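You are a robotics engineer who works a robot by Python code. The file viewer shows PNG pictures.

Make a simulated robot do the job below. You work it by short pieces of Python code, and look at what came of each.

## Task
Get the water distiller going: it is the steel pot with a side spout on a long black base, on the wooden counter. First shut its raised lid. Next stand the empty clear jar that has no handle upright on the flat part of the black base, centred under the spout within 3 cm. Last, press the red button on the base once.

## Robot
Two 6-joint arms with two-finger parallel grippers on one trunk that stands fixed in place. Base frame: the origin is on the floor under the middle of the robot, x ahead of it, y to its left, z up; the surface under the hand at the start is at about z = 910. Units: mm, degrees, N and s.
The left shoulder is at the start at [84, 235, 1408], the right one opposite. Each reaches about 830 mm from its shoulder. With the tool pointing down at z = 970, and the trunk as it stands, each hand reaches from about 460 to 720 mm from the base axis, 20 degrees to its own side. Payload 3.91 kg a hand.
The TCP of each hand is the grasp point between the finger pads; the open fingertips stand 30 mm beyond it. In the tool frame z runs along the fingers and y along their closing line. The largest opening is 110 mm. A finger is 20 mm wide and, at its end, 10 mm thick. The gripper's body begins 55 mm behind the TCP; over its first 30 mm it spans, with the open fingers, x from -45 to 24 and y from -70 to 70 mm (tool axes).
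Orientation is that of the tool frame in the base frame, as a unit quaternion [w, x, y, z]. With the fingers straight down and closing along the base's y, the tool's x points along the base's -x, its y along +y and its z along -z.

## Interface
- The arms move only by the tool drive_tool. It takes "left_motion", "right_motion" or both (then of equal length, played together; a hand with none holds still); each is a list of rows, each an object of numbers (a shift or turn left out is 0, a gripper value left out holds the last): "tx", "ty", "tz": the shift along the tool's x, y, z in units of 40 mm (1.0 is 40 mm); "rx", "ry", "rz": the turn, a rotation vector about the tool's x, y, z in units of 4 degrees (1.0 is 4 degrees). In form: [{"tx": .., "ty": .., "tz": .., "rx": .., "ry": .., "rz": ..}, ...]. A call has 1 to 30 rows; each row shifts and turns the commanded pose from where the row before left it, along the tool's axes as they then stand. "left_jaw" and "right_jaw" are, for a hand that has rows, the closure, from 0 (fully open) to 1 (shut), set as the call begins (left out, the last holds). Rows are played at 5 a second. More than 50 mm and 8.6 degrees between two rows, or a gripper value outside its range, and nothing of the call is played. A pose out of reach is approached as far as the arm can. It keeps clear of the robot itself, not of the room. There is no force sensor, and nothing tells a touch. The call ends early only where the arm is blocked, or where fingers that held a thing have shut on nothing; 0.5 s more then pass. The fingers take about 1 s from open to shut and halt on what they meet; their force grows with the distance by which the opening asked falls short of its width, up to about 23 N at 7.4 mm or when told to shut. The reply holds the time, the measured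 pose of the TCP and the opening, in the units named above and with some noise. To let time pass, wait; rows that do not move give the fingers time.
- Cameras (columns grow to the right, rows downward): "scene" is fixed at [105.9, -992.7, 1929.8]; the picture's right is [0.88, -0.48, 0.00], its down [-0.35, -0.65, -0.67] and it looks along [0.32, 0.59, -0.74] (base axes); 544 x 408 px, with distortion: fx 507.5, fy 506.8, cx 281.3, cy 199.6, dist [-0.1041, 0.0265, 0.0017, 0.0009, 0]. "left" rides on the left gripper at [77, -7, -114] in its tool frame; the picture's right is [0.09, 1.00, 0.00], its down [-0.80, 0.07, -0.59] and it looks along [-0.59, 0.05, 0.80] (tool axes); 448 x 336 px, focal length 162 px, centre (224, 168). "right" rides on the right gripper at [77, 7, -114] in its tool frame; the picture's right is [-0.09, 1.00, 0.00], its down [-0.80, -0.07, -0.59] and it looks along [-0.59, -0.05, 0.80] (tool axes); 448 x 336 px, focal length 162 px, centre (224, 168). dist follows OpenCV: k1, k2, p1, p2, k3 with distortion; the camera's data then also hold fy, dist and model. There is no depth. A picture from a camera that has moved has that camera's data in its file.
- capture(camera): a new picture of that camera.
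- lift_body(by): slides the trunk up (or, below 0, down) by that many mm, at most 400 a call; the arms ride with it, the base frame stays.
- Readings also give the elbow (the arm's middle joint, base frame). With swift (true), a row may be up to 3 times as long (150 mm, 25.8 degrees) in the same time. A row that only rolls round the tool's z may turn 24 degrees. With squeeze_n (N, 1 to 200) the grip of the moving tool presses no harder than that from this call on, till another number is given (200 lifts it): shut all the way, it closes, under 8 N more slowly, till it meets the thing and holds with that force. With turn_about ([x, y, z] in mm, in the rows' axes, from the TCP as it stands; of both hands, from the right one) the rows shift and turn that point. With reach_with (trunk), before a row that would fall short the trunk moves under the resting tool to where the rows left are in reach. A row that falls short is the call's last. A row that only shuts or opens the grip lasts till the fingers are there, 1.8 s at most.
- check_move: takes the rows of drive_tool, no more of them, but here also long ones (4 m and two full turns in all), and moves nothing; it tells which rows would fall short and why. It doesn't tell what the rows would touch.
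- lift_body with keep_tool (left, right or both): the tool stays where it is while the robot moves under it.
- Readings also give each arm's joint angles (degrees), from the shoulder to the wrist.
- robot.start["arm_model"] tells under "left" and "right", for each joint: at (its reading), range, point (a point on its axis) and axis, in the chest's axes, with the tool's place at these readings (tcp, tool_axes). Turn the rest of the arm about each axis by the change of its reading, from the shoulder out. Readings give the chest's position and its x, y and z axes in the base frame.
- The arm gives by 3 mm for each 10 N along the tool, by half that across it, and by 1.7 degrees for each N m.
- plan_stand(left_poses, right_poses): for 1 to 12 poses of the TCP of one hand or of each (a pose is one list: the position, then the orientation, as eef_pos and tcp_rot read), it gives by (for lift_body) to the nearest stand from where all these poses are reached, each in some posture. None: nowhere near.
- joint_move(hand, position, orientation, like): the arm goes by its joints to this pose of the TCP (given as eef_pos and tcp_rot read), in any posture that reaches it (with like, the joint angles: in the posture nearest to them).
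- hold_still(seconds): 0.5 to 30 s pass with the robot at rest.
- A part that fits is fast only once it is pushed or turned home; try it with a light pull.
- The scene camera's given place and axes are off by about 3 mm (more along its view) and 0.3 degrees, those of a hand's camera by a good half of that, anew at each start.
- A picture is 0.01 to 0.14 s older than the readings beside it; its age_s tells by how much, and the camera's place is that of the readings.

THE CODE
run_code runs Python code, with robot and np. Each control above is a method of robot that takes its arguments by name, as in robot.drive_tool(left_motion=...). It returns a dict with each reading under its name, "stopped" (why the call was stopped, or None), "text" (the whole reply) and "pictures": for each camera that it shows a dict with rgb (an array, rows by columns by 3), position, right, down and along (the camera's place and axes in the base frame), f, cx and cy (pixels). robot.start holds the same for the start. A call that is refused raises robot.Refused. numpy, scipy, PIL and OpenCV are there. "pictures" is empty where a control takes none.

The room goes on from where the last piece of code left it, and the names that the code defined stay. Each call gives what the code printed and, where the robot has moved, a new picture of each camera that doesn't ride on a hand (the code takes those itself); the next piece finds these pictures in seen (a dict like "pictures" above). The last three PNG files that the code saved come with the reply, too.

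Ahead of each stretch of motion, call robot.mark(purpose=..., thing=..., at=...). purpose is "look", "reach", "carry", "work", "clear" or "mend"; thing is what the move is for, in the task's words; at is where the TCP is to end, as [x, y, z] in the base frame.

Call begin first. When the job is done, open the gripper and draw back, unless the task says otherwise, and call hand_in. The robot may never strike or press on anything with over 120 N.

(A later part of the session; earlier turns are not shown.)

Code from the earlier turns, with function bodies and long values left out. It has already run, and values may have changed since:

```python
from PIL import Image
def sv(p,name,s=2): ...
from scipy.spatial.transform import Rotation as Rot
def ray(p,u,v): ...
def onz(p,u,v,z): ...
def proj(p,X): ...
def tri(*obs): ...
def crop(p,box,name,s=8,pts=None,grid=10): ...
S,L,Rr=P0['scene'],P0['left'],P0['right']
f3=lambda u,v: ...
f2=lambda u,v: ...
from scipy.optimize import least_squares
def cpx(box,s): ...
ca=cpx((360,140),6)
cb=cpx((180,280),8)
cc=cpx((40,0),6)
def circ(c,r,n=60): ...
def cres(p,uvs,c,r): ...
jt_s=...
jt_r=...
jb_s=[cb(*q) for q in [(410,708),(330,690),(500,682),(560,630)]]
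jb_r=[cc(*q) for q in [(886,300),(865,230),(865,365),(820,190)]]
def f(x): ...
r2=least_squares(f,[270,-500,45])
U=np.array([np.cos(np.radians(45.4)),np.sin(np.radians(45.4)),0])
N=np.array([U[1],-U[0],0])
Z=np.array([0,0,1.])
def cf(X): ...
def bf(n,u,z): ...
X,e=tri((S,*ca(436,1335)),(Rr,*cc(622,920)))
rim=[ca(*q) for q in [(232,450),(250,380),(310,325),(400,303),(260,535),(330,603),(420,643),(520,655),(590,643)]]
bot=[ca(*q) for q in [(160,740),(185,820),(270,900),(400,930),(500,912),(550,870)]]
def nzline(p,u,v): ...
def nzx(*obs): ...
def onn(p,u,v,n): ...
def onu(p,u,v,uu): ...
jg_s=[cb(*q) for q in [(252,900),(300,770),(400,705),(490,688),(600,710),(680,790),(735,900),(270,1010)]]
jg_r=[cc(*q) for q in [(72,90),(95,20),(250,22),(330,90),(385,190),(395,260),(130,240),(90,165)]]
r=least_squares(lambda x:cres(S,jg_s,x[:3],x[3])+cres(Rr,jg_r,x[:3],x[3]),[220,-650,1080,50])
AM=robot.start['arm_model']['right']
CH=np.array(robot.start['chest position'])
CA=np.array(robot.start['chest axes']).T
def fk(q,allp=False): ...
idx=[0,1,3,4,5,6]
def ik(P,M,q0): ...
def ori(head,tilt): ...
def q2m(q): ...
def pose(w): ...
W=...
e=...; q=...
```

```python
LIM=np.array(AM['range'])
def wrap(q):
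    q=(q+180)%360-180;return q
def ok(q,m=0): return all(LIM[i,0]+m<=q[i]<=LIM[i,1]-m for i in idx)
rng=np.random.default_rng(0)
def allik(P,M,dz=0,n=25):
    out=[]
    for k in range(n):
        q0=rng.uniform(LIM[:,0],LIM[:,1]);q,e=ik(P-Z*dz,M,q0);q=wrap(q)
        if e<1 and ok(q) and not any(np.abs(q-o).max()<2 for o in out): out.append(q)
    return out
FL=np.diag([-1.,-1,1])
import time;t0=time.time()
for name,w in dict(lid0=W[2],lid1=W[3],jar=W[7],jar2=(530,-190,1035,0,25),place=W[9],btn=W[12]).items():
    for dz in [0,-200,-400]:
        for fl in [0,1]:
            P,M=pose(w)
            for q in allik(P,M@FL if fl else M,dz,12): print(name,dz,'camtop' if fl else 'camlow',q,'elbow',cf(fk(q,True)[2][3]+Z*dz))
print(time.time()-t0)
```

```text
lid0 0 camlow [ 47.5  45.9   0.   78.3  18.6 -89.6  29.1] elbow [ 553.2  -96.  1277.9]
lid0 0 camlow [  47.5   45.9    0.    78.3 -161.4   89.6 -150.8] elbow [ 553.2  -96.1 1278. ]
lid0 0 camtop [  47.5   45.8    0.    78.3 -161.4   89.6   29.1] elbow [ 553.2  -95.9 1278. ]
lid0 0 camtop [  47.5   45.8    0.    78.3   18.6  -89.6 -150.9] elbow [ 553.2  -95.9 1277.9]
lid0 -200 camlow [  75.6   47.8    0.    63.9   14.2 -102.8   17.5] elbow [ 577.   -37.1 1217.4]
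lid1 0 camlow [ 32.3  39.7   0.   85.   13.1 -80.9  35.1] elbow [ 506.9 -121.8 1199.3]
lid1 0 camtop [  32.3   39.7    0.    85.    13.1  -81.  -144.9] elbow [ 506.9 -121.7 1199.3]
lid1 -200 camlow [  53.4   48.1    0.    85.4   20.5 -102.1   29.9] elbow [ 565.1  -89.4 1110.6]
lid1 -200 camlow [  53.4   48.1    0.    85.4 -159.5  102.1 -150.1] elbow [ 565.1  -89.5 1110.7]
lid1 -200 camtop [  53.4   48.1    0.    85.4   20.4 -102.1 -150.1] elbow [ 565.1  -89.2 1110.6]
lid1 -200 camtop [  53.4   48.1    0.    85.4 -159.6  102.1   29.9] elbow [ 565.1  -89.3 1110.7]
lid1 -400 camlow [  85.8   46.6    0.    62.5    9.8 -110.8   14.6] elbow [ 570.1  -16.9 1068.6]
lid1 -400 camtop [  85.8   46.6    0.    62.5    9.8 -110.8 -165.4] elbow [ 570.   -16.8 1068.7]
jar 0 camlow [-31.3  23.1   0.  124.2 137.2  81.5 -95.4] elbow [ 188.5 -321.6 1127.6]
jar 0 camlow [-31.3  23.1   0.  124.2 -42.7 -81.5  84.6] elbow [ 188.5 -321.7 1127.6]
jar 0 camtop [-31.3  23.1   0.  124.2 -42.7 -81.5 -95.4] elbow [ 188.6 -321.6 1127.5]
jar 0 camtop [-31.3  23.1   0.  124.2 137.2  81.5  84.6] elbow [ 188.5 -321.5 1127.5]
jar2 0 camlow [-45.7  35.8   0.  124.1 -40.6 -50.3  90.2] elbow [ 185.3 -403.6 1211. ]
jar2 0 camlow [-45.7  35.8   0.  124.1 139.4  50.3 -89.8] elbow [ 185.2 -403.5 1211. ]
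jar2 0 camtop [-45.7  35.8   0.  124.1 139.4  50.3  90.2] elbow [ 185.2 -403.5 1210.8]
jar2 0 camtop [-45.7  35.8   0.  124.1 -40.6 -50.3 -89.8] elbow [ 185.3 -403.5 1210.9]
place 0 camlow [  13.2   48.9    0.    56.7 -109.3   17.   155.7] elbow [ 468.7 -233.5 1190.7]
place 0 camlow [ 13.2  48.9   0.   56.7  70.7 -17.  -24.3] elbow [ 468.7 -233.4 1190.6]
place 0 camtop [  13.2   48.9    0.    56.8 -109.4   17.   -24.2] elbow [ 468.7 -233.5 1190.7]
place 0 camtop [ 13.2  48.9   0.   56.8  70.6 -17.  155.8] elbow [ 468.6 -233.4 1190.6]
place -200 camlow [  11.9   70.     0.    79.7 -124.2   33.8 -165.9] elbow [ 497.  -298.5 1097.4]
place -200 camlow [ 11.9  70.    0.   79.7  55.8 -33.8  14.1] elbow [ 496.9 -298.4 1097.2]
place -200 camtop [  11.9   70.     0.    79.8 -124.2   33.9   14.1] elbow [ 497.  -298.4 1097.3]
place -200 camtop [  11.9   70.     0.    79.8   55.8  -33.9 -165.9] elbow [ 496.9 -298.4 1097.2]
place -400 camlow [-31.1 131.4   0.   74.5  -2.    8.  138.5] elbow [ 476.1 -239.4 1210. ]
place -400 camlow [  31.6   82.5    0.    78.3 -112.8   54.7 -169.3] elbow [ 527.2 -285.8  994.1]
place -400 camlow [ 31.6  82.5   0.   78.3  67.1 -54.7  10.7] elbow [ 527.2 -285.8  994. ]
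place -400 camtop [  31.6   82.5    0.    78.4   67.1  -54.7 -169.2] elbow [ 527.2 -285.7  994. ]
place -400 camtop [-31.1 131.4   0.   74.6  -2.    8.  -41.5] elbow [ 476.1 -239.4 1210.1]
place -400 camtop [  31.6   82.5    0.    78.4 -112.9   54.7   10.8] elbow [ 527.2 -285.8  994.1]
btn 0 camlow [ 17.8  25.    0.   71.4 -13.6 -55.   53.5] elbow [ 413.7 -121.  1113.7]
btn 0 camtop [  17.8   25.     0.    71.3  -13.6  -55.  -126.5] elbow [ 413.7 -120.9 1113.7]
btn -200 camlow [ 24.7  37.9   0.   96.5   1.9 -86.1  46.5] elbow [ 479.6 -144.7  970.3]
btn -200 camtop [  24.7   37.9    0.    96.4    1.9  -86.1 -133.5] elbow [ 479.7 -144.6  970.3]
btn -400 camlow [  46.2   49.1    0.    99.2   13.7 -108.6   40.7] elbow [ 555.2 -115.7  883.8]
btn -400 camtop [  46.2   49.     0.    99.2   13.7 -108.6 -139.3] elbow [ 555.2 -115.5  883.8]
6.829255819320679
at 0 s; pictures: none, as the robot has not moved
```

```python
q0=np.array(robot.start['right_joint angles'])
w0=(725,85,1335,10,35)
q1,e=ik(*pose(w0),[47,46,0,90,18,-90,29]);print(q1,e)
for s in np.linspace(0,1,9):
    P,M,pts=fk(q0*(1-s)+q1*s,True);print(cf(P),np.round(cf(M[:,2]),2),'elbow',cf(pts[3]))
W=[w0,(855,95,1310,10,40),(820,95,1185,10,45),(700,60,1220,5,40),(470,-100,1150,-20,30),(440,-160,1085,-20,28),(528,-190,1035,-20,28),(700,-140,1070,15,28),(830,-100,1050,42,28),(885,-50,1050,42,28),(800,-125,1080,42,28),(740,64,980,0,40),(783,64,975,0,40)]
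q=q1
for a,b in zip(W[:-1],W[1:]):
    for s in np.linspace(0,1,11)[1:]:
        w=np.array(a)*(1-s)+np.array(b)*s
        q,e=ik(*pose(w),q)
        if s in(.5,1): print(w,q,ok(q),'elbow',cf(fk(q,True)[2][3]))
for uu in [-20,-30,-40,-50]: print(cf(onu(S,*ca(392,912),uu)))
```

```text
[  35.5   46.5    0.   115.1   14.3 -105.2   42.1] 1.4668601513759544e-13
[ 497.   -28.2 1417.9] [ 0.  0. -1.] elbow [ 384.9 -291.8 1660.5]
[ 541.6  -37.8 1405.3] [ 0.1  0.  -1. ] elbow [ 419.7 -319.1 1609.5]
[ 585.7  -37.9 1391.6] [ 0.3  0.1 -1. ] elbow [ 452.1 -332.9 1552.3]
[ 627.   -29.7 1378.5] [ 0.4  0.1 -0.9] elbow [ 481.  -332.4 1491.8]
[ 663.3  -14.6 1366.8] [ 0.5  0.2 -0.8] elbow [ 505.1 -317.5 1430.9]
[ 692.7    5.6 1356.8] [ 0.6  0.2 -0.8] elbow [ 523.1 -289.  1372.4]
[ 713.6   29.7 1348.4] [ 0.7  0.2 -0.7] elbow [ 533.8 -248.4 1318.9]
[ 724.7   56.4 1341.2] [ 0.8  0.2 -0.6] elbow [ 536.1 -197.8 1272.6]
[ 725.   85. 1335.] [ 0.8  0.1 -0.6] elbow [ 529.3 -139.9 1235.2]
[ 790.    90.  1322.5   10.    37.5] [ 38.8  46.9   0.   99.7  15.9 -95.3  37.5] True elbow [ 537.5 -129.9 1247.9]
[ 855.   95. 1310.   10.   40.] [ 44.7  45.8   0.   81.7  16.2 -85.8  30.9] True elbow [ 548.1 -104.5 1266.5]
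[ 837.5   95.  1247.5   10.    42.5] [ 38.   43.1   0.   84.3  15.1 -83.9  33.5] True elbow [ 529.1 -115.5 1231.4]
[ 820.   95. 1185.   10.   45.] [ 32.3  39.7   0.   85.   13.1 -80.9  35.1] True elbow [ 506.9 -121.8 1199.3]
[ 760.    77.5 1202.5    7.5   42.5] [ 25.5  40.5   0.  102.5  10.3 -90.6  42.3] True elbow [ 488.8 -152.5 1181.8]
[ 700.   60. 1220.    5.   40.] [  20.7   40.1    0.   117.6    6.4 -100.6   47. ] True elbow [ 472.2 -170.5 1168.2]
[ 585.   -20.  1185.    -7.5   35. ] [   2.    29.7    0.   140.1  -16.8 -109.5   50.1] True elbow [ 366.6 -211.4 1105.2]
[ 470. -100. 1150.  -20.   30.] [-23.6   1.7   0.  151.4 -46.3 -89.5  43.5] False elbow [ 136.1 -202.2 1079.8]
[ 455.  -130.  1117.5  -20.    29. ] [-35.2   3.    0.  147.8 -45.4 -78.3  54.3] False elbow [  88.8 -248.7 1111.6]
[ 440. -160. 1085.  -20.   28.] [-44.4   4.6   0.  142.6 -47.2 -68.2  65.6] True elbow [  55.8 -282.7 1145.9]
[ 484. -175. 1060.  -20.   28.] [-40.1  18.6   0.  135.2 -41.6 -73.4  76. ] True elbow [ 130.3 -332.4 1147.6]
[ 528. -190. 1035.  -20.   28.] [-36.6  28.1   0.  126.6 -36.3 -73.1  84. ] True elbow [ 187.1 -356.1 1156.3]
[ 614.  -165.  1052.5   -2.5   28. ] [-32.6  46.9   0.  120.2 -22.1 -59.8  85.2] True elbow [ 287.1 -392.2 1206.3]
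[ 700. -140. 1070.   15.   28.] [-26.9  60.5   0.  107.4  -9.6 -37.1  81.1] True elbow [ 361.8 -394.2 1254.5]
[ 765.  -120.  1060.    28.5   28. ] [-16.4  60.1   0.   89.6  20.8 -16.   44.4] True elbow [ 395.2 -364.5 1239. ]
[ 830. -100. 1050.   42.   28.] [ -0.2  56.9   0.   64.9 107.3 -22.7 -54.6] True elbow [ 441.4 -306.1 1217.1]
[ 857.5  -75.  1050.    42.    28. ] [  8.1  54.    0.   57.4 102.8 -26.3 -55.4] True elbow [ 462.5 -269.1 1208. ]
[ 885.  -50. 1050.   42.   28.] [ 16.9  51.2   0.   47.8 101.1 -29.4 -59.7] True elbow [ 485.2 -227.4 1206.8]
[ 842.5  -87.5 1065.    42.    28. ] [  2.7  57.2   0.   64.3 102.  -24.2 -49.4] True elbow [ 451.9 -296.9 1220.1]
[ 800. -125. 1080.   42.   28.] [-11.1  64.4   0.   76.2 111.7 -16.9 -49. ] True elbow [ 424.4 -354.3 1258. ]
[ 770.   -30.5 1030.    21.    34. ] [ -1.3  44.7   0.   89.2  13.8 -38.6  38.3] True elbow [ 404.2 -277.1 1159.3]
[740.  64. 980.   0.  40.] [ 12.3  22.4   0.   82.1 -15.9 -60.6  53.5] True elbow [ 382.5 -135.  1096.9]
[761.5  64.  977.5   0.   40. ] [ 15.   23.8   0.   77.  -14.7 -58.   53.6] True elbow [ 398.3 -128.8 1104.9]
[783.  64. 975.   0.  40.] [ 17.8  25.    0.   71.4 -13.6 -55.   53.5] True elbow [ 413.7 -121.  1113.7]
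[ 902.6  -20.  1044.5]
[ 900.5  -30.  1058.9]
[ 898.3  -40.  1073.4]
[ 896.2  -50.  1087.9]
at 0 s; pictures: none, as the robot has not moved
```

```python
def m2q(M):
    x,y,z,w=Rot.from_matrix(M).as_quat();return [float(w),float(x),float(y),float(z)]
w0=(715,80,1335,10,35)
P,M=pose(w0);q1,e=ik(P,M,q1)
robot.mark(purpose='reach',thing='raised lid of the water distiller',at=P.tolist())
st=robot.joint_move(hand='right',position=P.tolist(),orientation=m2q(M),like=q1.tolist())
print(st['text'])
R1=robot.capture(camera='right')['pictures']['right']
Image.fromarray(R1['rgb']).resize((448*3,336*3),Image.LANCZOS).save('r.png')
```

```text
Traceback (most recent call last):
  File "code8", line 7, in <module>
    st=robot.joint_move(hand='right',position=P.tolist(),orientation=m2q(M),like=q1.tolist())
Refused: it found no way there; nothing moved
at 0 s; pictures: scene
```

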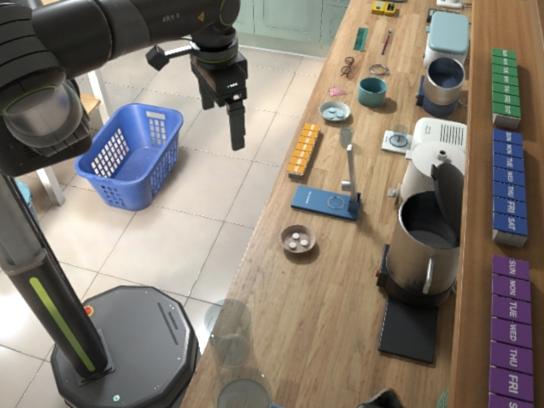

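```python
st=robot.start
def cur(): return np.array(st['right_eef_pos']),q2m(st['right_tcp_rot'])
def mkrows(poses,start):
    P,M=start;rows=[]
    for P2,M2 in poses:
        t=M.T@(P2-P)/40;r=np.degrees(Rot.from_matrix(M.T@M2).as_rotvec())/4
        rows.append(dict(zip(['tx','ty','tz','rx','ry','rz'],map(float,np.r_[t,r]))));P,M=P2,M2
    return rows
for w in [(715,80,1335,10,35),(735,80,1300,10,25),(740,80,1300,15,22),(740,80,1290,15,18)]:
    print(w,ik(*pose(w),q1)[0])
    print(robot.check_move(right_motion=mkrows([pose(w)],cur()))['text'])
```

```text
(715, 80, 1335, 10, 35) [  34.6   47.3    0.   117.5   15.1 -106.6   43.4]
right hand would fall short: row 1 (row 1: joint 2 at its end (1 is at the shoulder); short by 96.0 mm and 24.0 degrees; another posture of the arm reaches the last pose; with reach_with the robot looks for a place from which the rows are in reach)
(735, 80, 1300, 10, 25) [ 26.   43.5   0.  116.7   2.9 -90.8  43.2]
right hand would fall short: row 1 (row 1: joint 2 at its end (1 is at the shoulder); short by 104.0 mm and 26.0 degrees; another posture of the arm reaches the last pose; with reach_with the robot looks for a place from which the rows are in reach)
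(740, 80, 1300, 15, 22) [ 22.8  46.9   0.  116.8   6.3 -82.7  43.9]
right hand would fall short: row 1 (row 1: joint 2 at its end (1 is at the shoulder); short by 85.0 mm and 21.0 degrees; another posture of the arm reaches the last pose; with reach_with the robot looks for a place from which the rows are in reach)
(740, 80, 1290, 15, 18) [ 20.   44.8   0.  117.    0.9 -77.5  44.7]
right hand would fall short: row 1 (row 1: joint 2 at its end (1 is at the shoulder); short by 88.0 mm and 23.0 degrees; another posture of the arm reaches the last pose; with reach_with the robot looks for a place from which the rows are in reach)
at 0 s; pictures: scene
```

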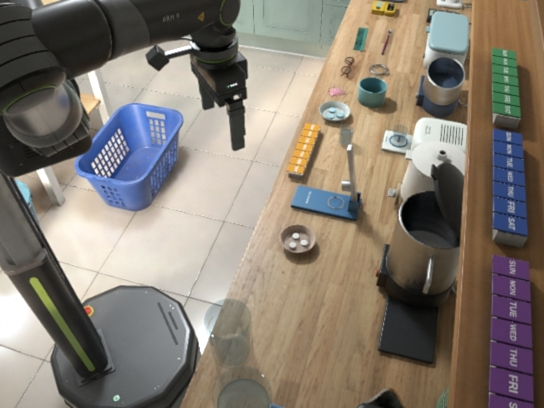

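```python
w0=(730,60,1305,18,25)
P,M=pose(w0);q1,e=ik(P,M,q1);print(q1)
for s in np.linspace(0,1,9):
    p,m,pts=fk(q0*(1-s)+q1*s,True);cam=p+m@[77,7,-114];a,b=pts[4],pts[5];t=np.clip((cam-a)@(b-a)/((b-a)@(b-a)),0,1)
    print(cf(p),'elbow',cf(pts[3]),'cam-forearm',round(np.linalg.norm(cam-a-t*(b-a))))
robot.mark(purpose='reach',thing='raised lid of the water distiller',at=P.tolist())
st=robot.joint_move(hand='right',position=P.tolist(),orientation=m2q(M),like=q1.tolist())
print(st['text'])
R1=robot.capture(camera='right')['pictures']['right']
Image.fromarray(R1['rgb']).resize((448*3,336*3),Image.LANCZOS).save('r.png')
```

```text
[ 19.8  55.7   0.  119.7  16.5 -82.1  48. ]
[ 497.   -28.2 1417.9] elbow [ 384.9 -291.8 1660.5] cam-forearm 98
[ 540.9  -33.3 1398.4] elbow [ 418.5 -314.6 1615.2] cam-forearm 98
[ 582.8  -30.5 1378.8] elbow [ 448.1 -329.  1564. ] cam-forearm 99
[ 621.5  -21.4 1360.6] elbow [ 472.8 -334.5 1508.8] cam-forearm 99
[ 655.6   -7.5 1344.6] elbow [ 491.8 -330.9 1451.1] cam-forearm 100
[ 684.1    9.1 1331.2] elbow [ 504.7 -318.4 1393. ] cam-forearm 100
[ 706.4   26.8 1320.5] elbow [ 510.8 -297.2 1336.2] cam-forearm 101
[ 721.9   44.1 1311.9] elbow [ 509.8 -268.3 1282.5] cam-forearm 102
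[ 730.   60. 1305.] elbow [ 501.7 -232.7 1233.6] cam-forearm 102
Traceback (most recent call last):
  File "code10", line 8, in <module>
    st=robot.joint_move(hand='right',position=P.tolist(),orientation=m2q(M),like=q1.tolist())
Refused: it found no way there; nothing moved
at 0 s; pictures: scene
```

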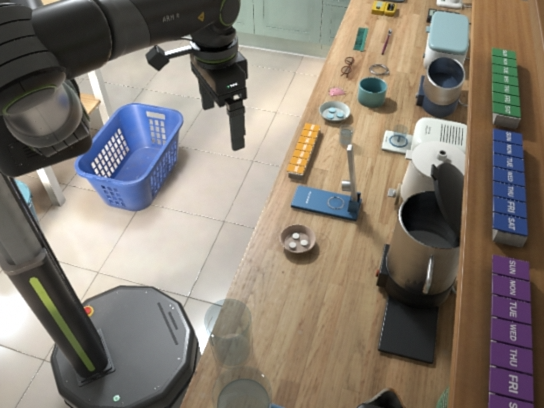

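```python
Pc,Mc=cur();off=Pc-fk(q0)[0]
def jpath(qa,qb,n):
    out=[]
    for s in np.linspace(0,1,n+1)[1:]:
        p,m=fk(qa*(1-s)+qb*s);out.append((p+off*(1-s),m))
    return out
for n in [8,12,20]:
    print(n,robot.check_move(right_motion=mkrows(jpath(q0,q1,n),cur()))['text'])
def jac(q):
    p,m=fk(q);J=[]
    for i in idx:
        d=q.copy();d[i]+=.01;p2,m2=fk(d);J.append(np.r_[(p2-p)/300,Rot.from_matrix(m2@m.T).as_rotvec()]/np.radians(.01))
    return np.array(J).T
print([round(np.linalg.det(jac(q0*(1-s)+q1*s)),2) for s in np.linspace(0,1,13)])
```

```text
8 every row is in reach
12 every row is in reach
20 every row is in reach
[np.float64(0.33), np.float64(0.26), np.float64(0.19), np.float64(0.11), np.float64(0.03), np.float64(-0.06), np.float64(-0.14), np.float64(-0.23), np.float64(-0.31), np.float64(-0.4), np.float64(-0.48), np.float64(-0.55), np.float64(-0.62)]
at 0 s; pictures: scene
```

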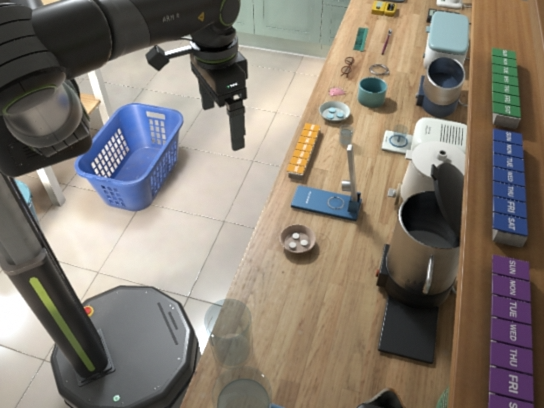

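```python
def show(name='r.png',s=3):
    p=robot.capture(camera='right')['pictures']['right']
    Image.fromarray(p['rgb']).resize((448*s,336*s),Image.LANCZOS).save(name);return p
def rep():
    P,M=cur();print('stopped',st['stopped'],'tcp',cf(P),'head',round(np.degrees(np.arctan2(M[:,2]@U,M[:,2]@N)),1),'tilt',round(np.degrees(np.arcsin(-M[2,2])),1),'gap',st['right_finger_gap'],'q',st['right_joint angles'],'chest',st['chest position'],'t',st['time_s'])
robot.mark(purpose='reach',thing='raised lid of the water distiller',at=pose(w0)[0].tolist())
st=robot.drive_tool(right_motion=mkrows(jpath(q0,q1,12),cur()),right_jaw=1.0)
print(st['text']);rep()
R1=show()
```

```text
time_s: 3.1
left_eef_pos: [309.3, 319.9, 1416.1]
left_tcp_rot: [0.0, 0.001, 1.0, 0.0]
left_finger_gap: 110.0
left_joint angles: [12.5, 146.2, 0.0, 130.3, 144.6, -68.3, 25.7]
left_elbow: [52.7, 428.7, 1698.3]
right_eef_pos: [559.7, -470.0, 1306.8]
right_tcp_rot: [0.523, 0.193, 0.821, -0.121]
right_finger_gap: 0.0
right_joint angles: [19.2, 57.0, 0.0, 120.8, 17.3, -82.2, 49.2]
right_elbow: [187.5, -523.3, 1239.0]
right joints allow a turn about the tool's z of: [120.0, -220.0]
trunk travel left (down, up): [-903.0, 37.0]
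chest position: [3.5, -0.5, 1407.0]
chest axes: [[1.0, 0.0, -0.0025], [0.0, 1.0, 0.0005], [0.0025, -0.0005, 1.0]]
stopped None tcp [ 728.5   58.3 1306.8] head 18.3 tilt 25.0 gap 0.0 q [19.2, 57.0, 0.0, 120.8, 17.3, -82.2, 49.2] chest [3.5, -0.5, 1407.0] t 3.1
at 3 s; pictures: scene, r.png
```

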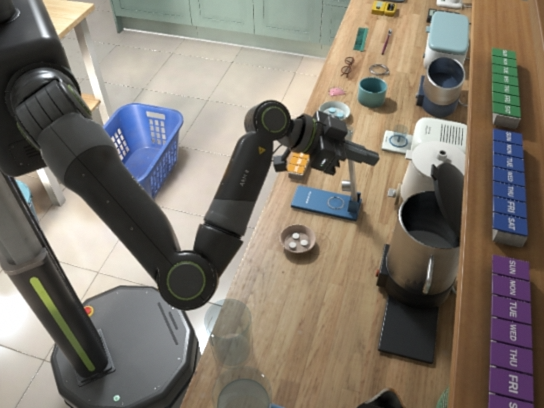

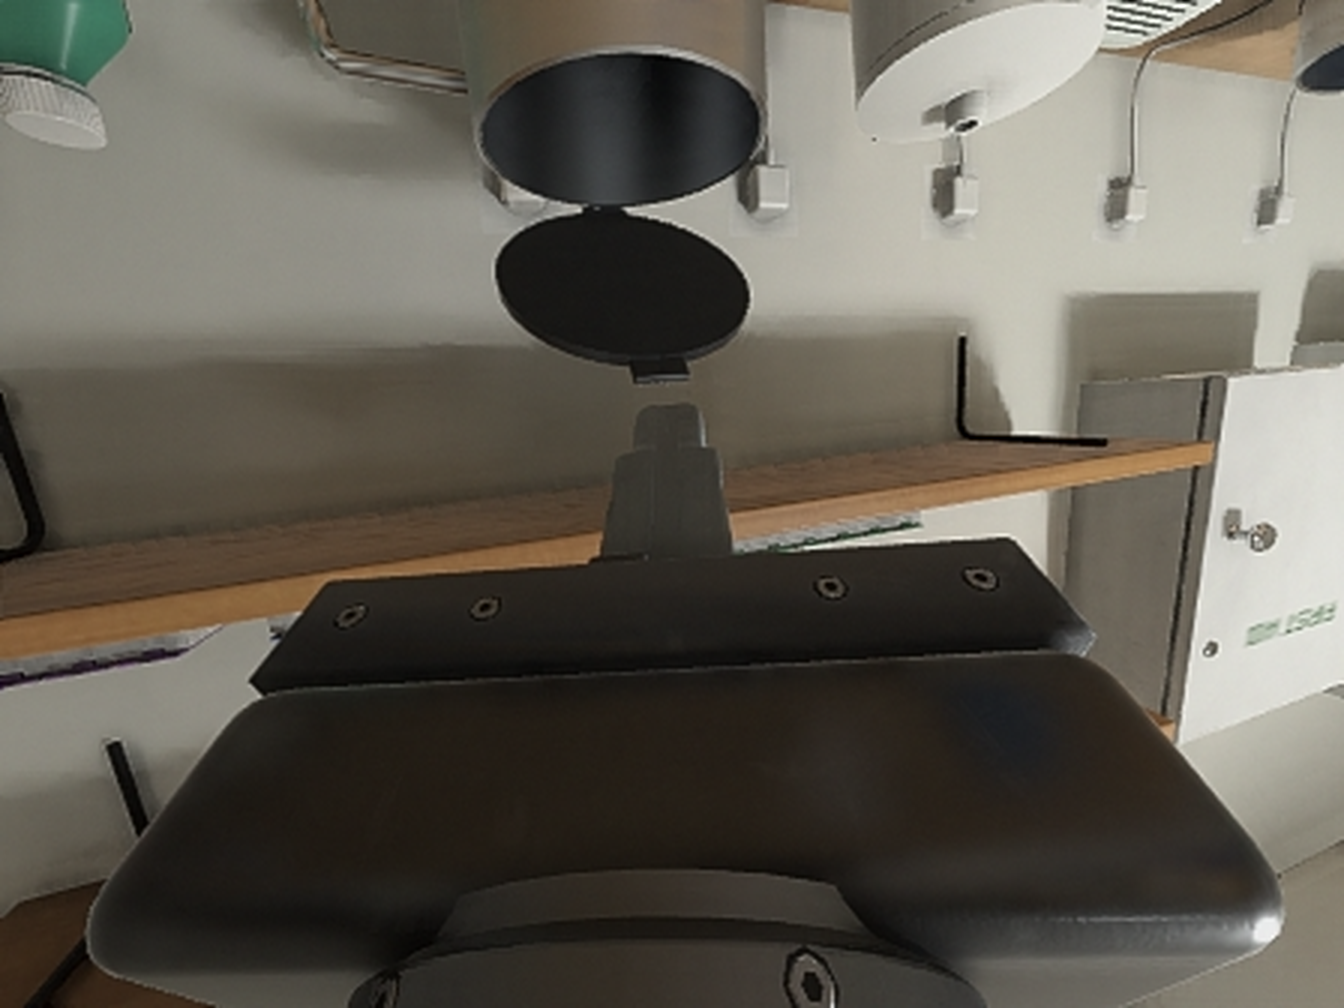

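```python
crop(R1,(90,0,270,140),'a.png',8)
```

```text
at 3 s; pictures: a.png
```

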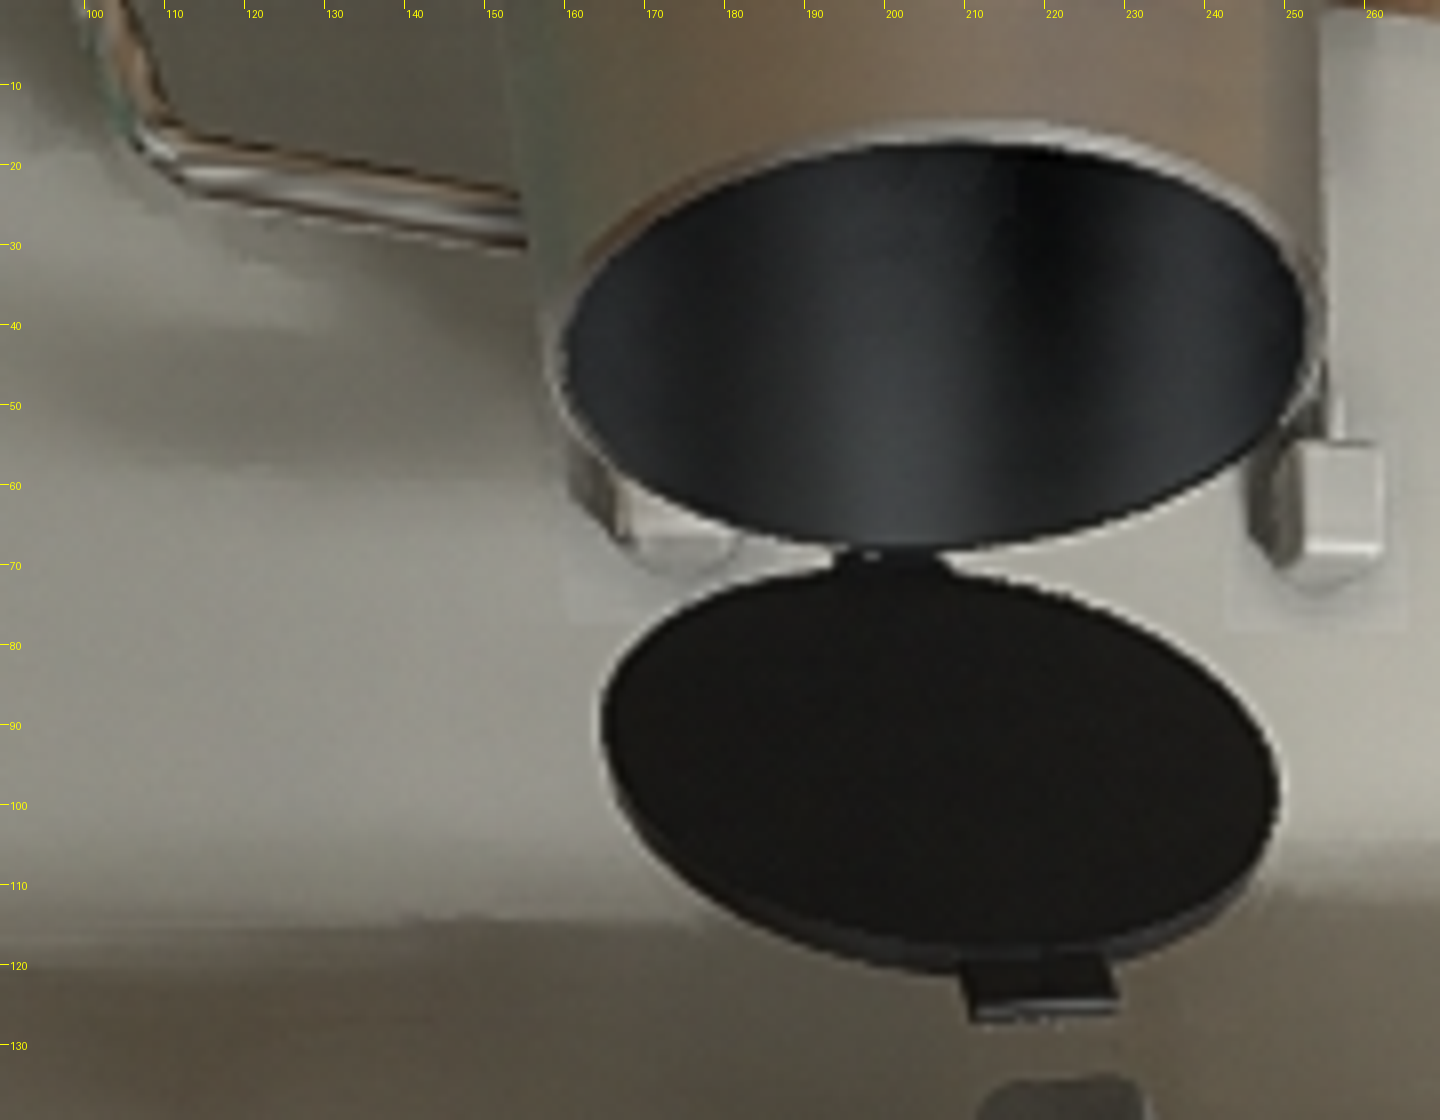

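```python
c1=cpx((90,0),8)
rim1=[c1(*q) for q in [(545,370),(590,250),(740,165),(980,118),(1200,175),(1326,320),(1250,455),(1100,527),(700,525),(590,460)]]
r=least_squares(lambda x:cres(S,rim,x[:3],x[3])+cres(R1,rim1,x[:3],x[3]),[700,-560,1150,80]);print('rim',cf(r.x[:3]),r.x,np.round(r.fun,1));POT=r.x.copy()
def T(n,*o):
    X,e=tri(*o);print(n,cf(X),e);return X
T('tab far',(S,*ca(437,146)),(R1,*c1(1117,1012)))
T('tab near',(S,*ca(433,200)),(R1,*c1(972,1023)))
T('spout root',(S,*ca(430,697)),(R1,*c1(535,220)))
T('spout bend',(S,*ca(402,868)),(R1,*c1(170,150)))
for a in [(535,220),(170,150),(112,0)]: print('spout',cf(onn(R1,*c1(*a),cf(POT[:3])[0])))
print('hinge',cf(onn(R1,*c1(890,560),cf(POT[:3])[0]+84)))
lidu=[c1(*q) for q in [(600,720),(660,620),(800,572),(1000,580),(1180,650),(1280,790),(1200,900),(1040,947),(800,900),(660,815)]]
def lres(x):
    c=bf(x[0],x[1],x[2]);a=np.radians(x[3]);nn=N*np.sin(a)+Z*np.cos(a);out=[]
    for u,v in lidu:
        o,d=ray(R1,u,v);X=o+d*((c-o)@nn)/(d@nn);out.append(np.linalg.norm(X-c)-POT[3])
    return out
r=least_squares(lres,[920,95,1210,47]);print('lid',r.x,np.round(r.fun,1))
```

```text
rim [ 892.6   93.3 1143.5] [ 701.1 -560.3 1143.5   77.7] [-1.8 -0.6  1.7  3.  -1.5 -1.3 -1.3 -0.7  0.5  0.5  1.   0.1  2.1 -0.3
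 -0.7 -1.5 -2.3  1.6  1.4]
tab far [ 857.6  110.  1271.2] [1.7, 1.7]
tab near [ 858.    81.  1272.5] [3.3, 3.3]
spout root [ 896.2   17.7 1115.2] [0.9, 0.9]
spout bend [ 895.8  -44.1 1107.2] [1.7, 1.7]
spout [ 892.6   17.2 1116.5]
spout [ 892.6  -42.1 1110.5]
spout [ 892.6  -46.6 1088.7]
hinge [ 976.6   93.2 1142. ]
lid [ 917.7   93.7 1199.8   44.8] [ 1.1  1.4  0.5 -0.9 -1.1  0.3  0.4  2.1 -2.  -2.1]
at 3 s; pictures: none, as the robot has not moved
```

```python
from scipy.interpolate import PchipInterpolator
def spline(W,speeds,maxrot=7.0):
    W=np.array(W,float);d=np.diff(W,axis=0)
    seg=np.maximum(np.linalg.norm(d[:,:3],axis=1),np.linalg.norm(d[:,3:],axis=1)*3);s=np.r_[0,np.cumsum(seg)]
    f=PchipInterpolator(s,W);ss=np.linspace(0,s[-1],600);X=f(ss);v=np.interp(ss,s,speeds)
    dX=np.diff(X,axis=0);dt=np.maximum(np.linalg.norm(dX[:,:3],axis=1)/v[1:],np.linalg.norm(dX[:,3:],axis=1)/maxrot)
    t=np.r_[0,np.cumsum(dt)];n=int(np.ceil(t[-1]))
    return f(np.interp(np.linspace(0,t[-1],n+1)[1:],t,ss))
def curw(tp=(0,0,0)):
    P,M=cur();return np.r_[cf(P+M@np.array(tp)),np.degrees(np.arctan2(M[:,2]@U,M[:,2]@N)),np.degrees(np.arcsin(-M[2,2]))]
def plan(W,speeds,tp=(0,0,0),verbose=True,maxrot=7.0):
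    X=spline([curw(tp)]+list(W),speeds,maxrot);poses=[];q=np.array(st['right_joint angles'])
    for w in X:
        P,M=pose(w);P=P-M@np.array(tp);poses.append((P,M));q,e=ik(P,M,q)
        if verbose: print(w,'q',q,ok(q,2),'elb',cf(fk(q,True)[2][3]))
    rows=mkrows(poses,cur());print(len(rows),robot.check_move(right_motion=rows)['text']);return rows,poses
TIP=(10,0,30)
def lidpt(a,s=145,t=7): 
    a=np.radians(a);return [977-s*np.cos(a)+t*np.sin(a),95,1143+s*np.sin(a)+t*np.cos(a)]
W=[(820,84,1294,14,28),(868,94,1290,11,30),(880,95,1270,10,30)]+[(*lidpt(a),10,30+5*(42-a)/42) for a in [42,32,22,12,5,0]]
rows,poses=plan(W,[22,35,25,16,16,20,20,16,9,5],TIP)
robot.mark(purpose='work',thing='shut the raised lid of the water distiller',at=poses[-1][0].tolist())
st=robot.drive_tool(right_motion=rows);rep();print(curw(TIP))
R2=show()
```

```text
[ 772.2   71.9 1289.8   17.    26. ] q [ 23.5  54.6   0.  115.   17.1 -82.5  45.3] True elb [ 510.5 -215.5 1236. ]
[ 798.7   78.9 1293.2   15.3   27.1] q [ 28.   52.1   0.  108.5  16.2 -82.4  41.8] True elb [ 519.1 -190.4 1235.9]
[ 830.    86.3 1293.8   13.4   28.5] q [ 32.9  49.5   0.  100.3  14.5 -81.3  38.2] True elb [ 527.7 -162.  1238.6]
[ 858.5   92.5 1291.7   11.7   29.8] q [ 37.2  47.3   0.   92.2  12.8 -79.5  35.4] True elb [ 534.6 -137.4 1244. ]
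[ 876.8   94.8 1280.7   10.3   30. ] q [ 38.6  45.7   0.   87.   10.6 -76.6  34.7] True elb [ 535.2 -124.9 1242.9]
[ 879.6   95.  1264.6   10.    30. ] q [ 37.5  44.7   0.   85.9   9.4 -74.6  35.2] True elb [ 530.8 -124.5 1235.2]
[ 875.6   95.  1249.6   10.    30. ] q [ 35.7  43.9   0.   86.6   8.4 -73.6  36. ] True elb [ 525.  -127.3 1226. ]
[ 867.2   95.  1236.1   10.    30.4] q [ 33.9  43.1   0.   88.1   7.7 -73.7  36.9] True elb [ 518.8 -130.7 1217. ]
[ 855.2   95.  1222.    10.    31.4] q [ 32.   42.3   0.   90.1   7.2 -74.8  37.7] True elb [ 512.1 -134.2 1207.8]
[ 845.8   95.  1205.1   10.    32.3] q [ 30.2  41.2   0.   91.3   6.5 -75.   38.3] True elb [ 504.6 -136.7 1198. ]
[ 839.1   95.  1188.3   10.    33.2] q [ 28.6  40.1   0.   91.7   5.8 -74.6  38.8] True elb [ 497.5 -138.2 1189.4]
[ 835.1   95.  1173.6   10.    33.9] q [ 27.5  39.2   0.   91.5   5.3 -73.9  39. ] True elb [ 491.8 -138.7 1182.7]
[ 833.2   95.  1163.1   10.    34.4] q [ 26.8  38.5   0.   91.1   4.9 -73.2  39.1] True elb [ 488.  -138.7 1178.4]
[ 832.4   95.  1155.6   10.    34.7] q [ 26.4  38.1   0.   90.6   4.6 -72.6  39.1] True elb [ 485.5 -138.5 1175.6]
[ 832.   95. 1150.   10.   35.] q [ 26.1  37.7   0.   90.2   4.5 -72.2  39.1] True elb [ 483.8 -138.2 1173.7]
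15 every row is in reach
stopped None tcp [ 814.7   92.5 1178.2] head 9.6 tilt 34.2 gap 0.0 q [26.0, 37.8, 0.0, 90.9, 3.6, -72.3, 39.6] chest [2.8, 1.3, 1408.9] t 6.6
[ 833.6   95.6 1153.1    9.6   34.2]
at 7 s; pictures: scene, r.png
```

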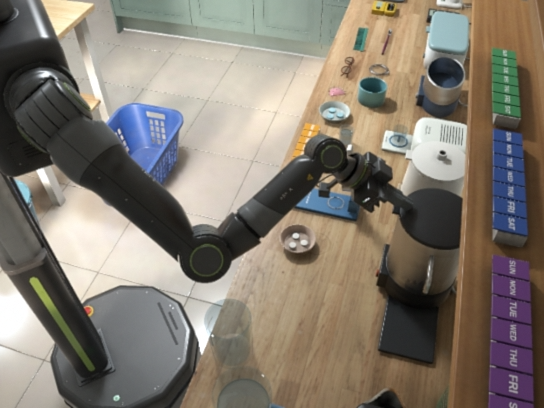

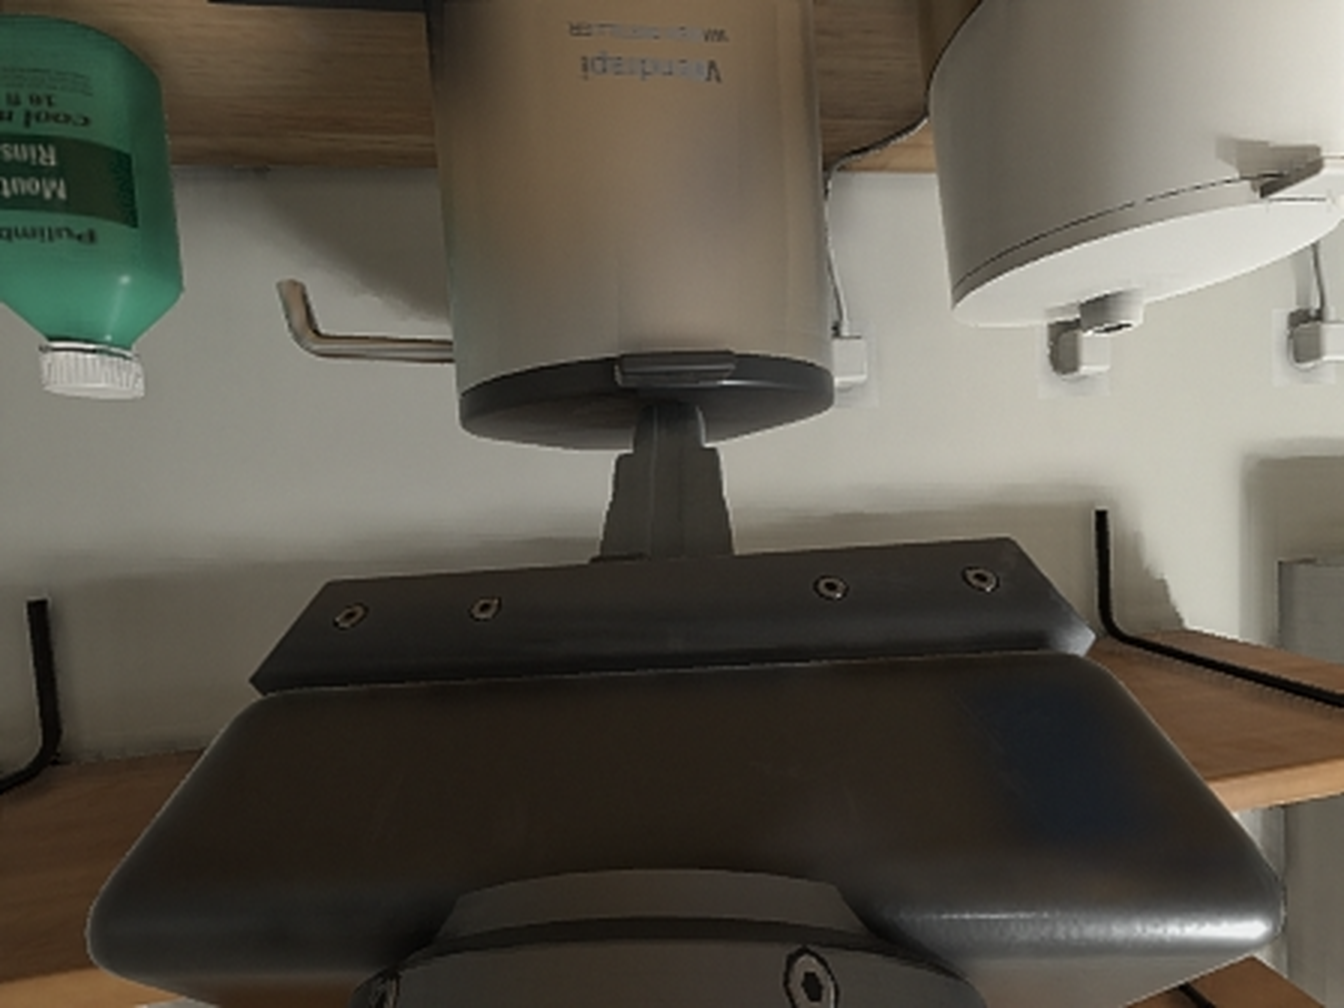

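```python
crop(R2,(80,80,290,160),'a.png',7)
T('spout tip',(S,*ca(391,915)),(R2,*f3(289,282)))
print(cf(onn(R2,*f3(289,282),895)),cf(onn(R2,*f3(289,279),890)))
T('plate back corner',(S,*ca(436,1335)),(R2,*f3(208,2)))
print(cf(onz(R2,*f3(208,2),925)),cf(onz(R2,*f3(425,11),925)))
print('wall',cf(onz(R2,*f3(300,167),910)))
print('bottle cap',cf(tri((R2,*f3(93,388)),(R1,*f3(55,128)),(Rr,*cc(283,1038)))[0]))
```

```text
spout tip [ 896.2  -49.6 1084.8] [0.5, 0.5]
[ 895.   -49.3 1084.9] [ 890.   -46.3 1085.9]
plate back corner [ 953.1 -107.3  921.9] [0.2, 0.2]
[ 949.6 -105.1  925. ] [949.5  -3.4 925. ]
wall [1095.9 -149.1  910. ]
bottle cap [ 999.4 -218.8 1097.7]
at 7 s; pictures: a.png
```

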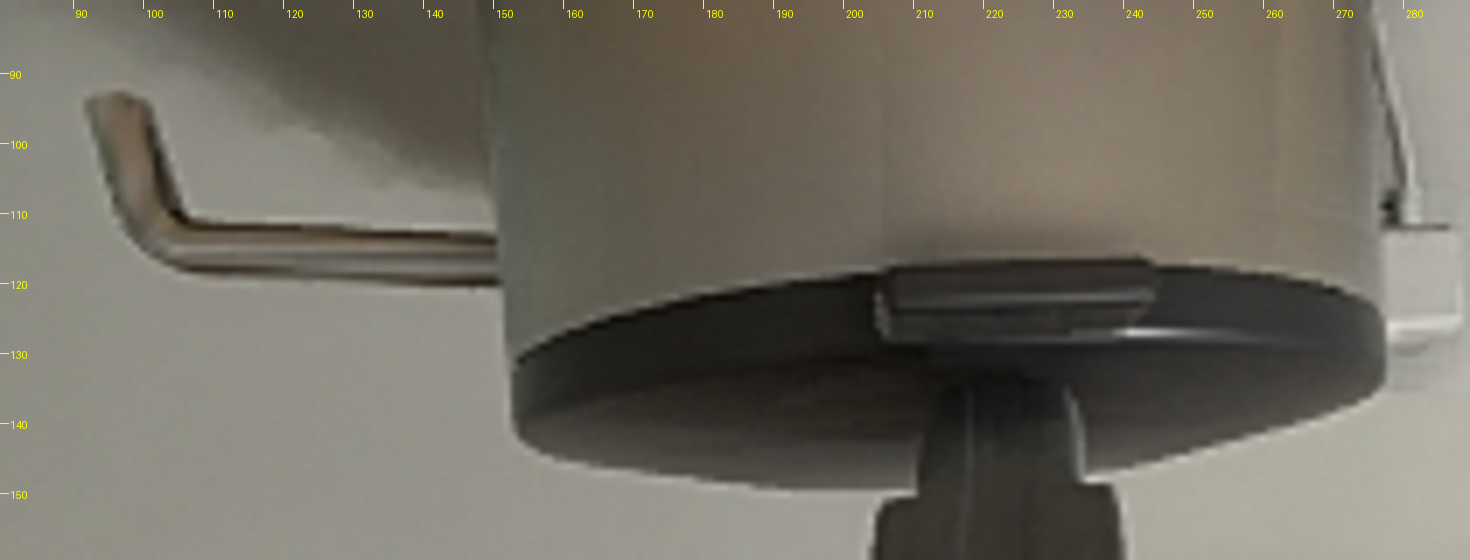

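```python
JAR=np.array([538.0,-193.5]);hd=-10;hv=np.array([np.cos(np.radians(hd)),np.sin(np.radians(hd))])
pre=JAR-72*hv
W=[(795,86,1194,9,34),(640,-20,1175,0,31),(500,-140,1110,-8,29),(*pre,1068,hd,28)]
rows,poses=plan(W,[16,30,45,36,16])
```

```text
[ 800.1   87.9 1192.3    9.2   34.1] q [ 25.4  38.5   0.   95.    3.8 -75.9  40.6] True elb [ 483.3 -144.4 1174.1]
[ 772.8   75.5 1193.4    8.1   33.7] q [ 21.7  38.9   0.  102.2   2.7 -80.   43.2] True elb [ 472.3 -161.7 1166.1]
[ 744.2   58.3 1191.3    6.6   33.2] q [ 17.2  39.5   0.  109.3   1.1 -83.5  46.3] True elb [ 458.5 -182.4 1158.4]
[ 714.7   37.6 1187.8    4.8   32.5] q [ 12.3  40.1   0.  116.2  -0.7 -86.7  49.6] True elb [ 442.6 -205.7 1152.3]
[ 683.9   14.2 1183.1    2.7   31.9] q [  6.8  40.8   0.  123.   -3.  -89.6  53.1] True elb [ 423.8 -231.  1147.9]
[ 651.1  -11.4 1177.2    0.7   31.2] q [  0.7  41.2   0.  129.6  -5.9 -91.9  56.5] True elb [ 400.8 -257.9 1145.1]
[ 616.8  -37.9 1169.3   -1.3   30.7] q [ -6.2  40.7   0.  135.7  -9.6 -93.3  59.4] True elb [ 371.2 -284.4 1142.9]
[ 584.6  -63.3 1158.3   -3.1   30.2] q [-13.4  39.    0.  140.3 -14.1 -92.7  61.5] True elb [ 334.2 -307.7 1140.6]
[ 555.2  -87.8 1145.1   -4.8   29.9] q [-21.   36.1   0.  143.2 -19.2 -89.8  63.1] False elb [ 289.8 -327.9 1140.6]
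[ 528.5 -111.6 1130.1   -6.3   29.5] q [-28.8  32.5   0.  144.6 -24.4 -84.8  64.9] False elb [ 240.8 -344.9 1145.9]
[ 504.8 -134.9 1113.8   -7.7   29.1] q [-36.3  29.    0.  144.3 -29.4 -78.3  67.6] False elb [ 192.3 -358.2 1157.7]
[ 486.5 -155.5 1096.3   -8.8   28.7] q [-42.5  25.9   0.  142.4 -33.9 -71.5  71.2] False elb [ 152.5 -365.9 1172.1]
[ 475.  -170.1 1080.4   -9.5   28.3] q [-46.3  23.7   0.  139.9 -37.4 -66.2  74.6] True elb [ 127.1 -368.3 1182.5]
[ 467.1 -181.  1068.   -10.    28. ] q [-48.7  22.3   0.  137.6 -40.1 -62.4  77.5] True elb [ 111.2 -368.9 1189.8]
14 right hand would fall short: row 10, 11 (row 10: joint 3 at its end (1 is at the shoulder); short by 26.0 mm and 1.0 degrees; another posture of the arm reaches the last pose; with reach_with the robot looks for a place from which the rows are in reach)
at 7 s; pictures: scene
```

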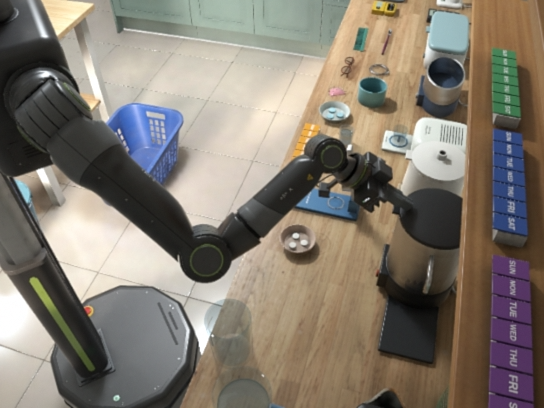

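```python
hd=-5;hv=np.array([np.cos(np.radians(hd)),np.sin(np.radians(hd))])
pre=JAR-75*hv
W=[(790,86,1191,9,34),(640,-5,1135,2,31),(505,-105,1086,-3,28),(468,-160,1074,-4.5,28),(*pre,1066,hd,28)]
rows,poses=plan(W,[16,30,45,40,26,14])
def handpts(gap=110):
    pts=[]
    for s in(-1,1):
        for z in np.linspace(-55,30,10):
            for x in(-10,10):
                for t in(0,10 if z>5 else 16): pts.append((x,s*(gap/2+t),z))
    for y in np.linspace(-72,72,13):
        for x in(-45,-20,0,24):
            for z in(-55,-85): pts.append((x,y,z))
    for d in np.r_[np.eye(3),-np.eye(3)]: pts.append(np.array([82,7,-122])+25*d)
    return np.array(pts,float)
def clear(poses,cyl,gap=110):
    n,u,r,z0,z1=cyl;H=handpts(gap);out=[]
    for P,M in poses:
        X=P+H@M.T;dr=np.hypot(X@N-n,X@U-u)-r;dz=np.maximum(X[:,2]-z1,z0-X[:,2])
        out.append(np.where((dr<0)&(dz<0),np.maximum(dr,dz),np.hypot(np.maximum(dr,0),np.maximum(dz,0))).min())
    return np.array(out)
print('jar',clear(poses,(*JAR,46,910,1060)));print('pot',clear(poses,(894,94,92,910,1153)));print('jug',clear(poses,(615,-333,52,910,1078)))
```

```text
[ 799.2   88.8 1188.3    9.2   34.1] q [ 25.1  38.1   0.   94.9   3.4 -75.5  40.6] True elb [ 481.3 -143.9 1171.8]
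[ 773.7   79.8 1189.8    8.5   33.8] q [ 21.9  38.1   0.  101.4   2.4 -79.3  42.6] True elb [ 471.1 -157.5 1164. ]
[ 746.8   66.4 1183.3    7.4   33.4] q [ 17.7  37.8   0.  107.6   0.4 -81.9  45.1] True elb [ 455.6 -174.1 1153.3]
[ 719.9   50.2 1172.6    6.    32.8] q [ 12.8  37.2   0.  113.2  -2.2 -83.6  47.5] True elb [ 435.9 -192.5 1142.1]
[ 692.4   31.6 1159.2    4.6   32.2] q [  7.4  36.1   0.  118.4  -5.5 -84.3  49.8] True elb [ 411.5 -211.8 1131. ]
[ 663.3   11.1 1144.9    3.1   31.5] q [  1.4  34.5   0.  123.3  -9.5 -84.3  51.9] True elb [ 381.6 -231.9 1120.6]
[ 631.1  -10.9 1131.7    1.6   30.8] q [ -5.1  32.3   0.  128.2 -13.9 -83.6  53.4] True elb [ 345.2 -251.8 1112.1]
[ 598.   -32.2 1119.5    0.4   29.9] q [-11.9  28.9   0.  132.4 -19.1 -81.6  54.2] True elb [ 301.6 -268.4 1105.3]
[ 566.1  -53.4 1107.7   -0.8   29.1] q [-19.   24.8   0.  135.5 -24.4 -77.7  54.8] True elb [ 252.6 -282.5 1103.5]
[ 536.1  -75.9 1096.8   -1.8   28.4] q [-26.3  21.1   0.  137.6 -29.  -72.7  56.2] True elb [ 203.  -296.5 1109.9]
[ 508.9 -100.8 1087.3   -2.8   28. ] q [-33.8  18.9   0.  138.9 -32.7 -67.4  59.2] True elb [ 159.5 -313.6 1126.2]
[ 486.4 -126.6 1080.9   -3.7   28. ] q [-40.7  18.7   0.  139.6 -35.3 -63.   63.8] True elb [ 128.2 -334.3 1149.9]
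[ 471.3 -150.7 1076.2   -4.3   28. ] q [-46.4  20.3   0.  139.4 -37.5 -59.7  69.5] True elb [ 111.4 -355.8 1175.7]
[ 465.2 -172.1 1070.6   -4.7   28. ] q [-50.3  23.3   0.  138.1 -39.2 -57.7  76. ] True elb [ 109.6 -376.2 1198.9]
[ 463.3 -187.  1066.    -5.    28. ] q [-52.5  25.9   0.  136.8 -40.4 -56.5  80.8] True elb [ 112.4 -389.7 1214.7]
15 every row is in reach
jar [257.2 243.  222.9 200.5 172.  137.5 104.8  78.7  46.8  16.4   4.4  -2.
   4.9  13.7  24.3]
pot [ 10.2  24.9  42.   59.2  83.4 112.  145.1 180.3 215.3 249.5 282.5 312.3
 335.5 350.2 358.7]
jug [333.6 320.1 300.9 278.3 253.7 229.7 204.3 181.5 164.3 146.2 131.3 120.6
 112.5 103.4  96.8]
at 7 s; pictures: scene
```

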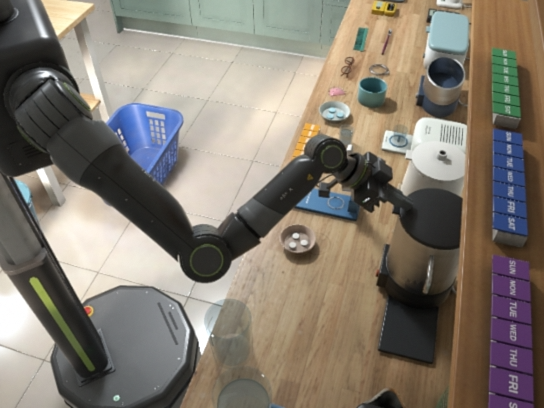

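```python
pre=JAR-90*hv
W=[(790,86,1191,9,34),(630,5,1130,2,31),(490,-85,1082,-3,28),(448,-148,1073,-4.5,28),(*pre,1066,hd,28)]
rows,poses=plan(W,[16,30,45,40,26,14],verbose=False)
cj=clear(poses,(*JAR,46,910,1060));print(cj)
if cj.min()>15 and 'every row' in robot.check_move(right_motion=rows)['text']:
    robot.mark(purpose='reach',thing='empty clear jar that has no handle',at=poses[-1][0].tolist())
    st=robot.drive_tool(right_motion=rows,right_jaw=0.0);rep()
    R3=show()
```

```text
15 every row is in reach
[256.8 241.  220.3 196.9 164.1 129.1  98.3  68.6  40.7  13.8   5.6  14.
  19.9  26.2  34.5]
at 7 s; pictures: scene
```

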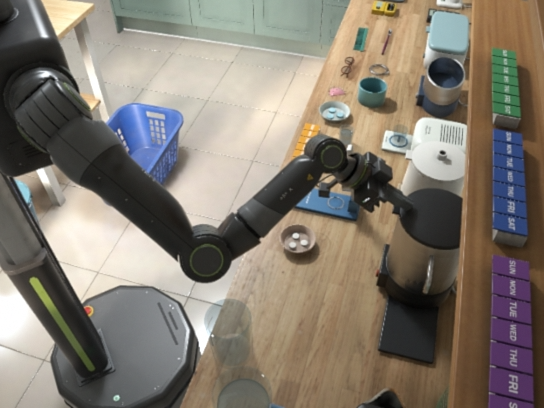

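```python
W=[(790,86,1191,9,34),(625,15,1128,2,31),(472,-72,1081,-3,28),(438,-140,1076,-4.5,28),(*pre,1066,hd,28)]
rows,poses=plan(W,[16,30,45,38,26,14],verbose=False)
cj=clear(poses,(*JAR,46,910,1060));print(cj)
if cj.min()>15 and 'every row' in robot.check_move(right_motion=rows)['text']:
    robot.mark(purpose='reach',thing='empty clear jar that has no handle',at=poses[-1][0].tolist())
    st=robot.drive_tool(right_motion=rows,right_jaw=0.0);rep()
    R3=show()
```

```text
16 every row is in reach
[256.8 241.4 221.8 198.9 167.5 134.4 106.1  79.5  56.4  36.5  25.9  23.5
  28.6  29.9  31.8  34.5]
stopped None tcp [ 446.1 -187.6 1067.3] head -4.6 tilt 28.7 gap 109.6 q [-55.3, 23.1, 0.0, 138.4, -41.4, -54.3, 79.7] chest [2.3, -0.2, 1407.2] t 10.3
at 10 s; pictures: scene, r.png
```

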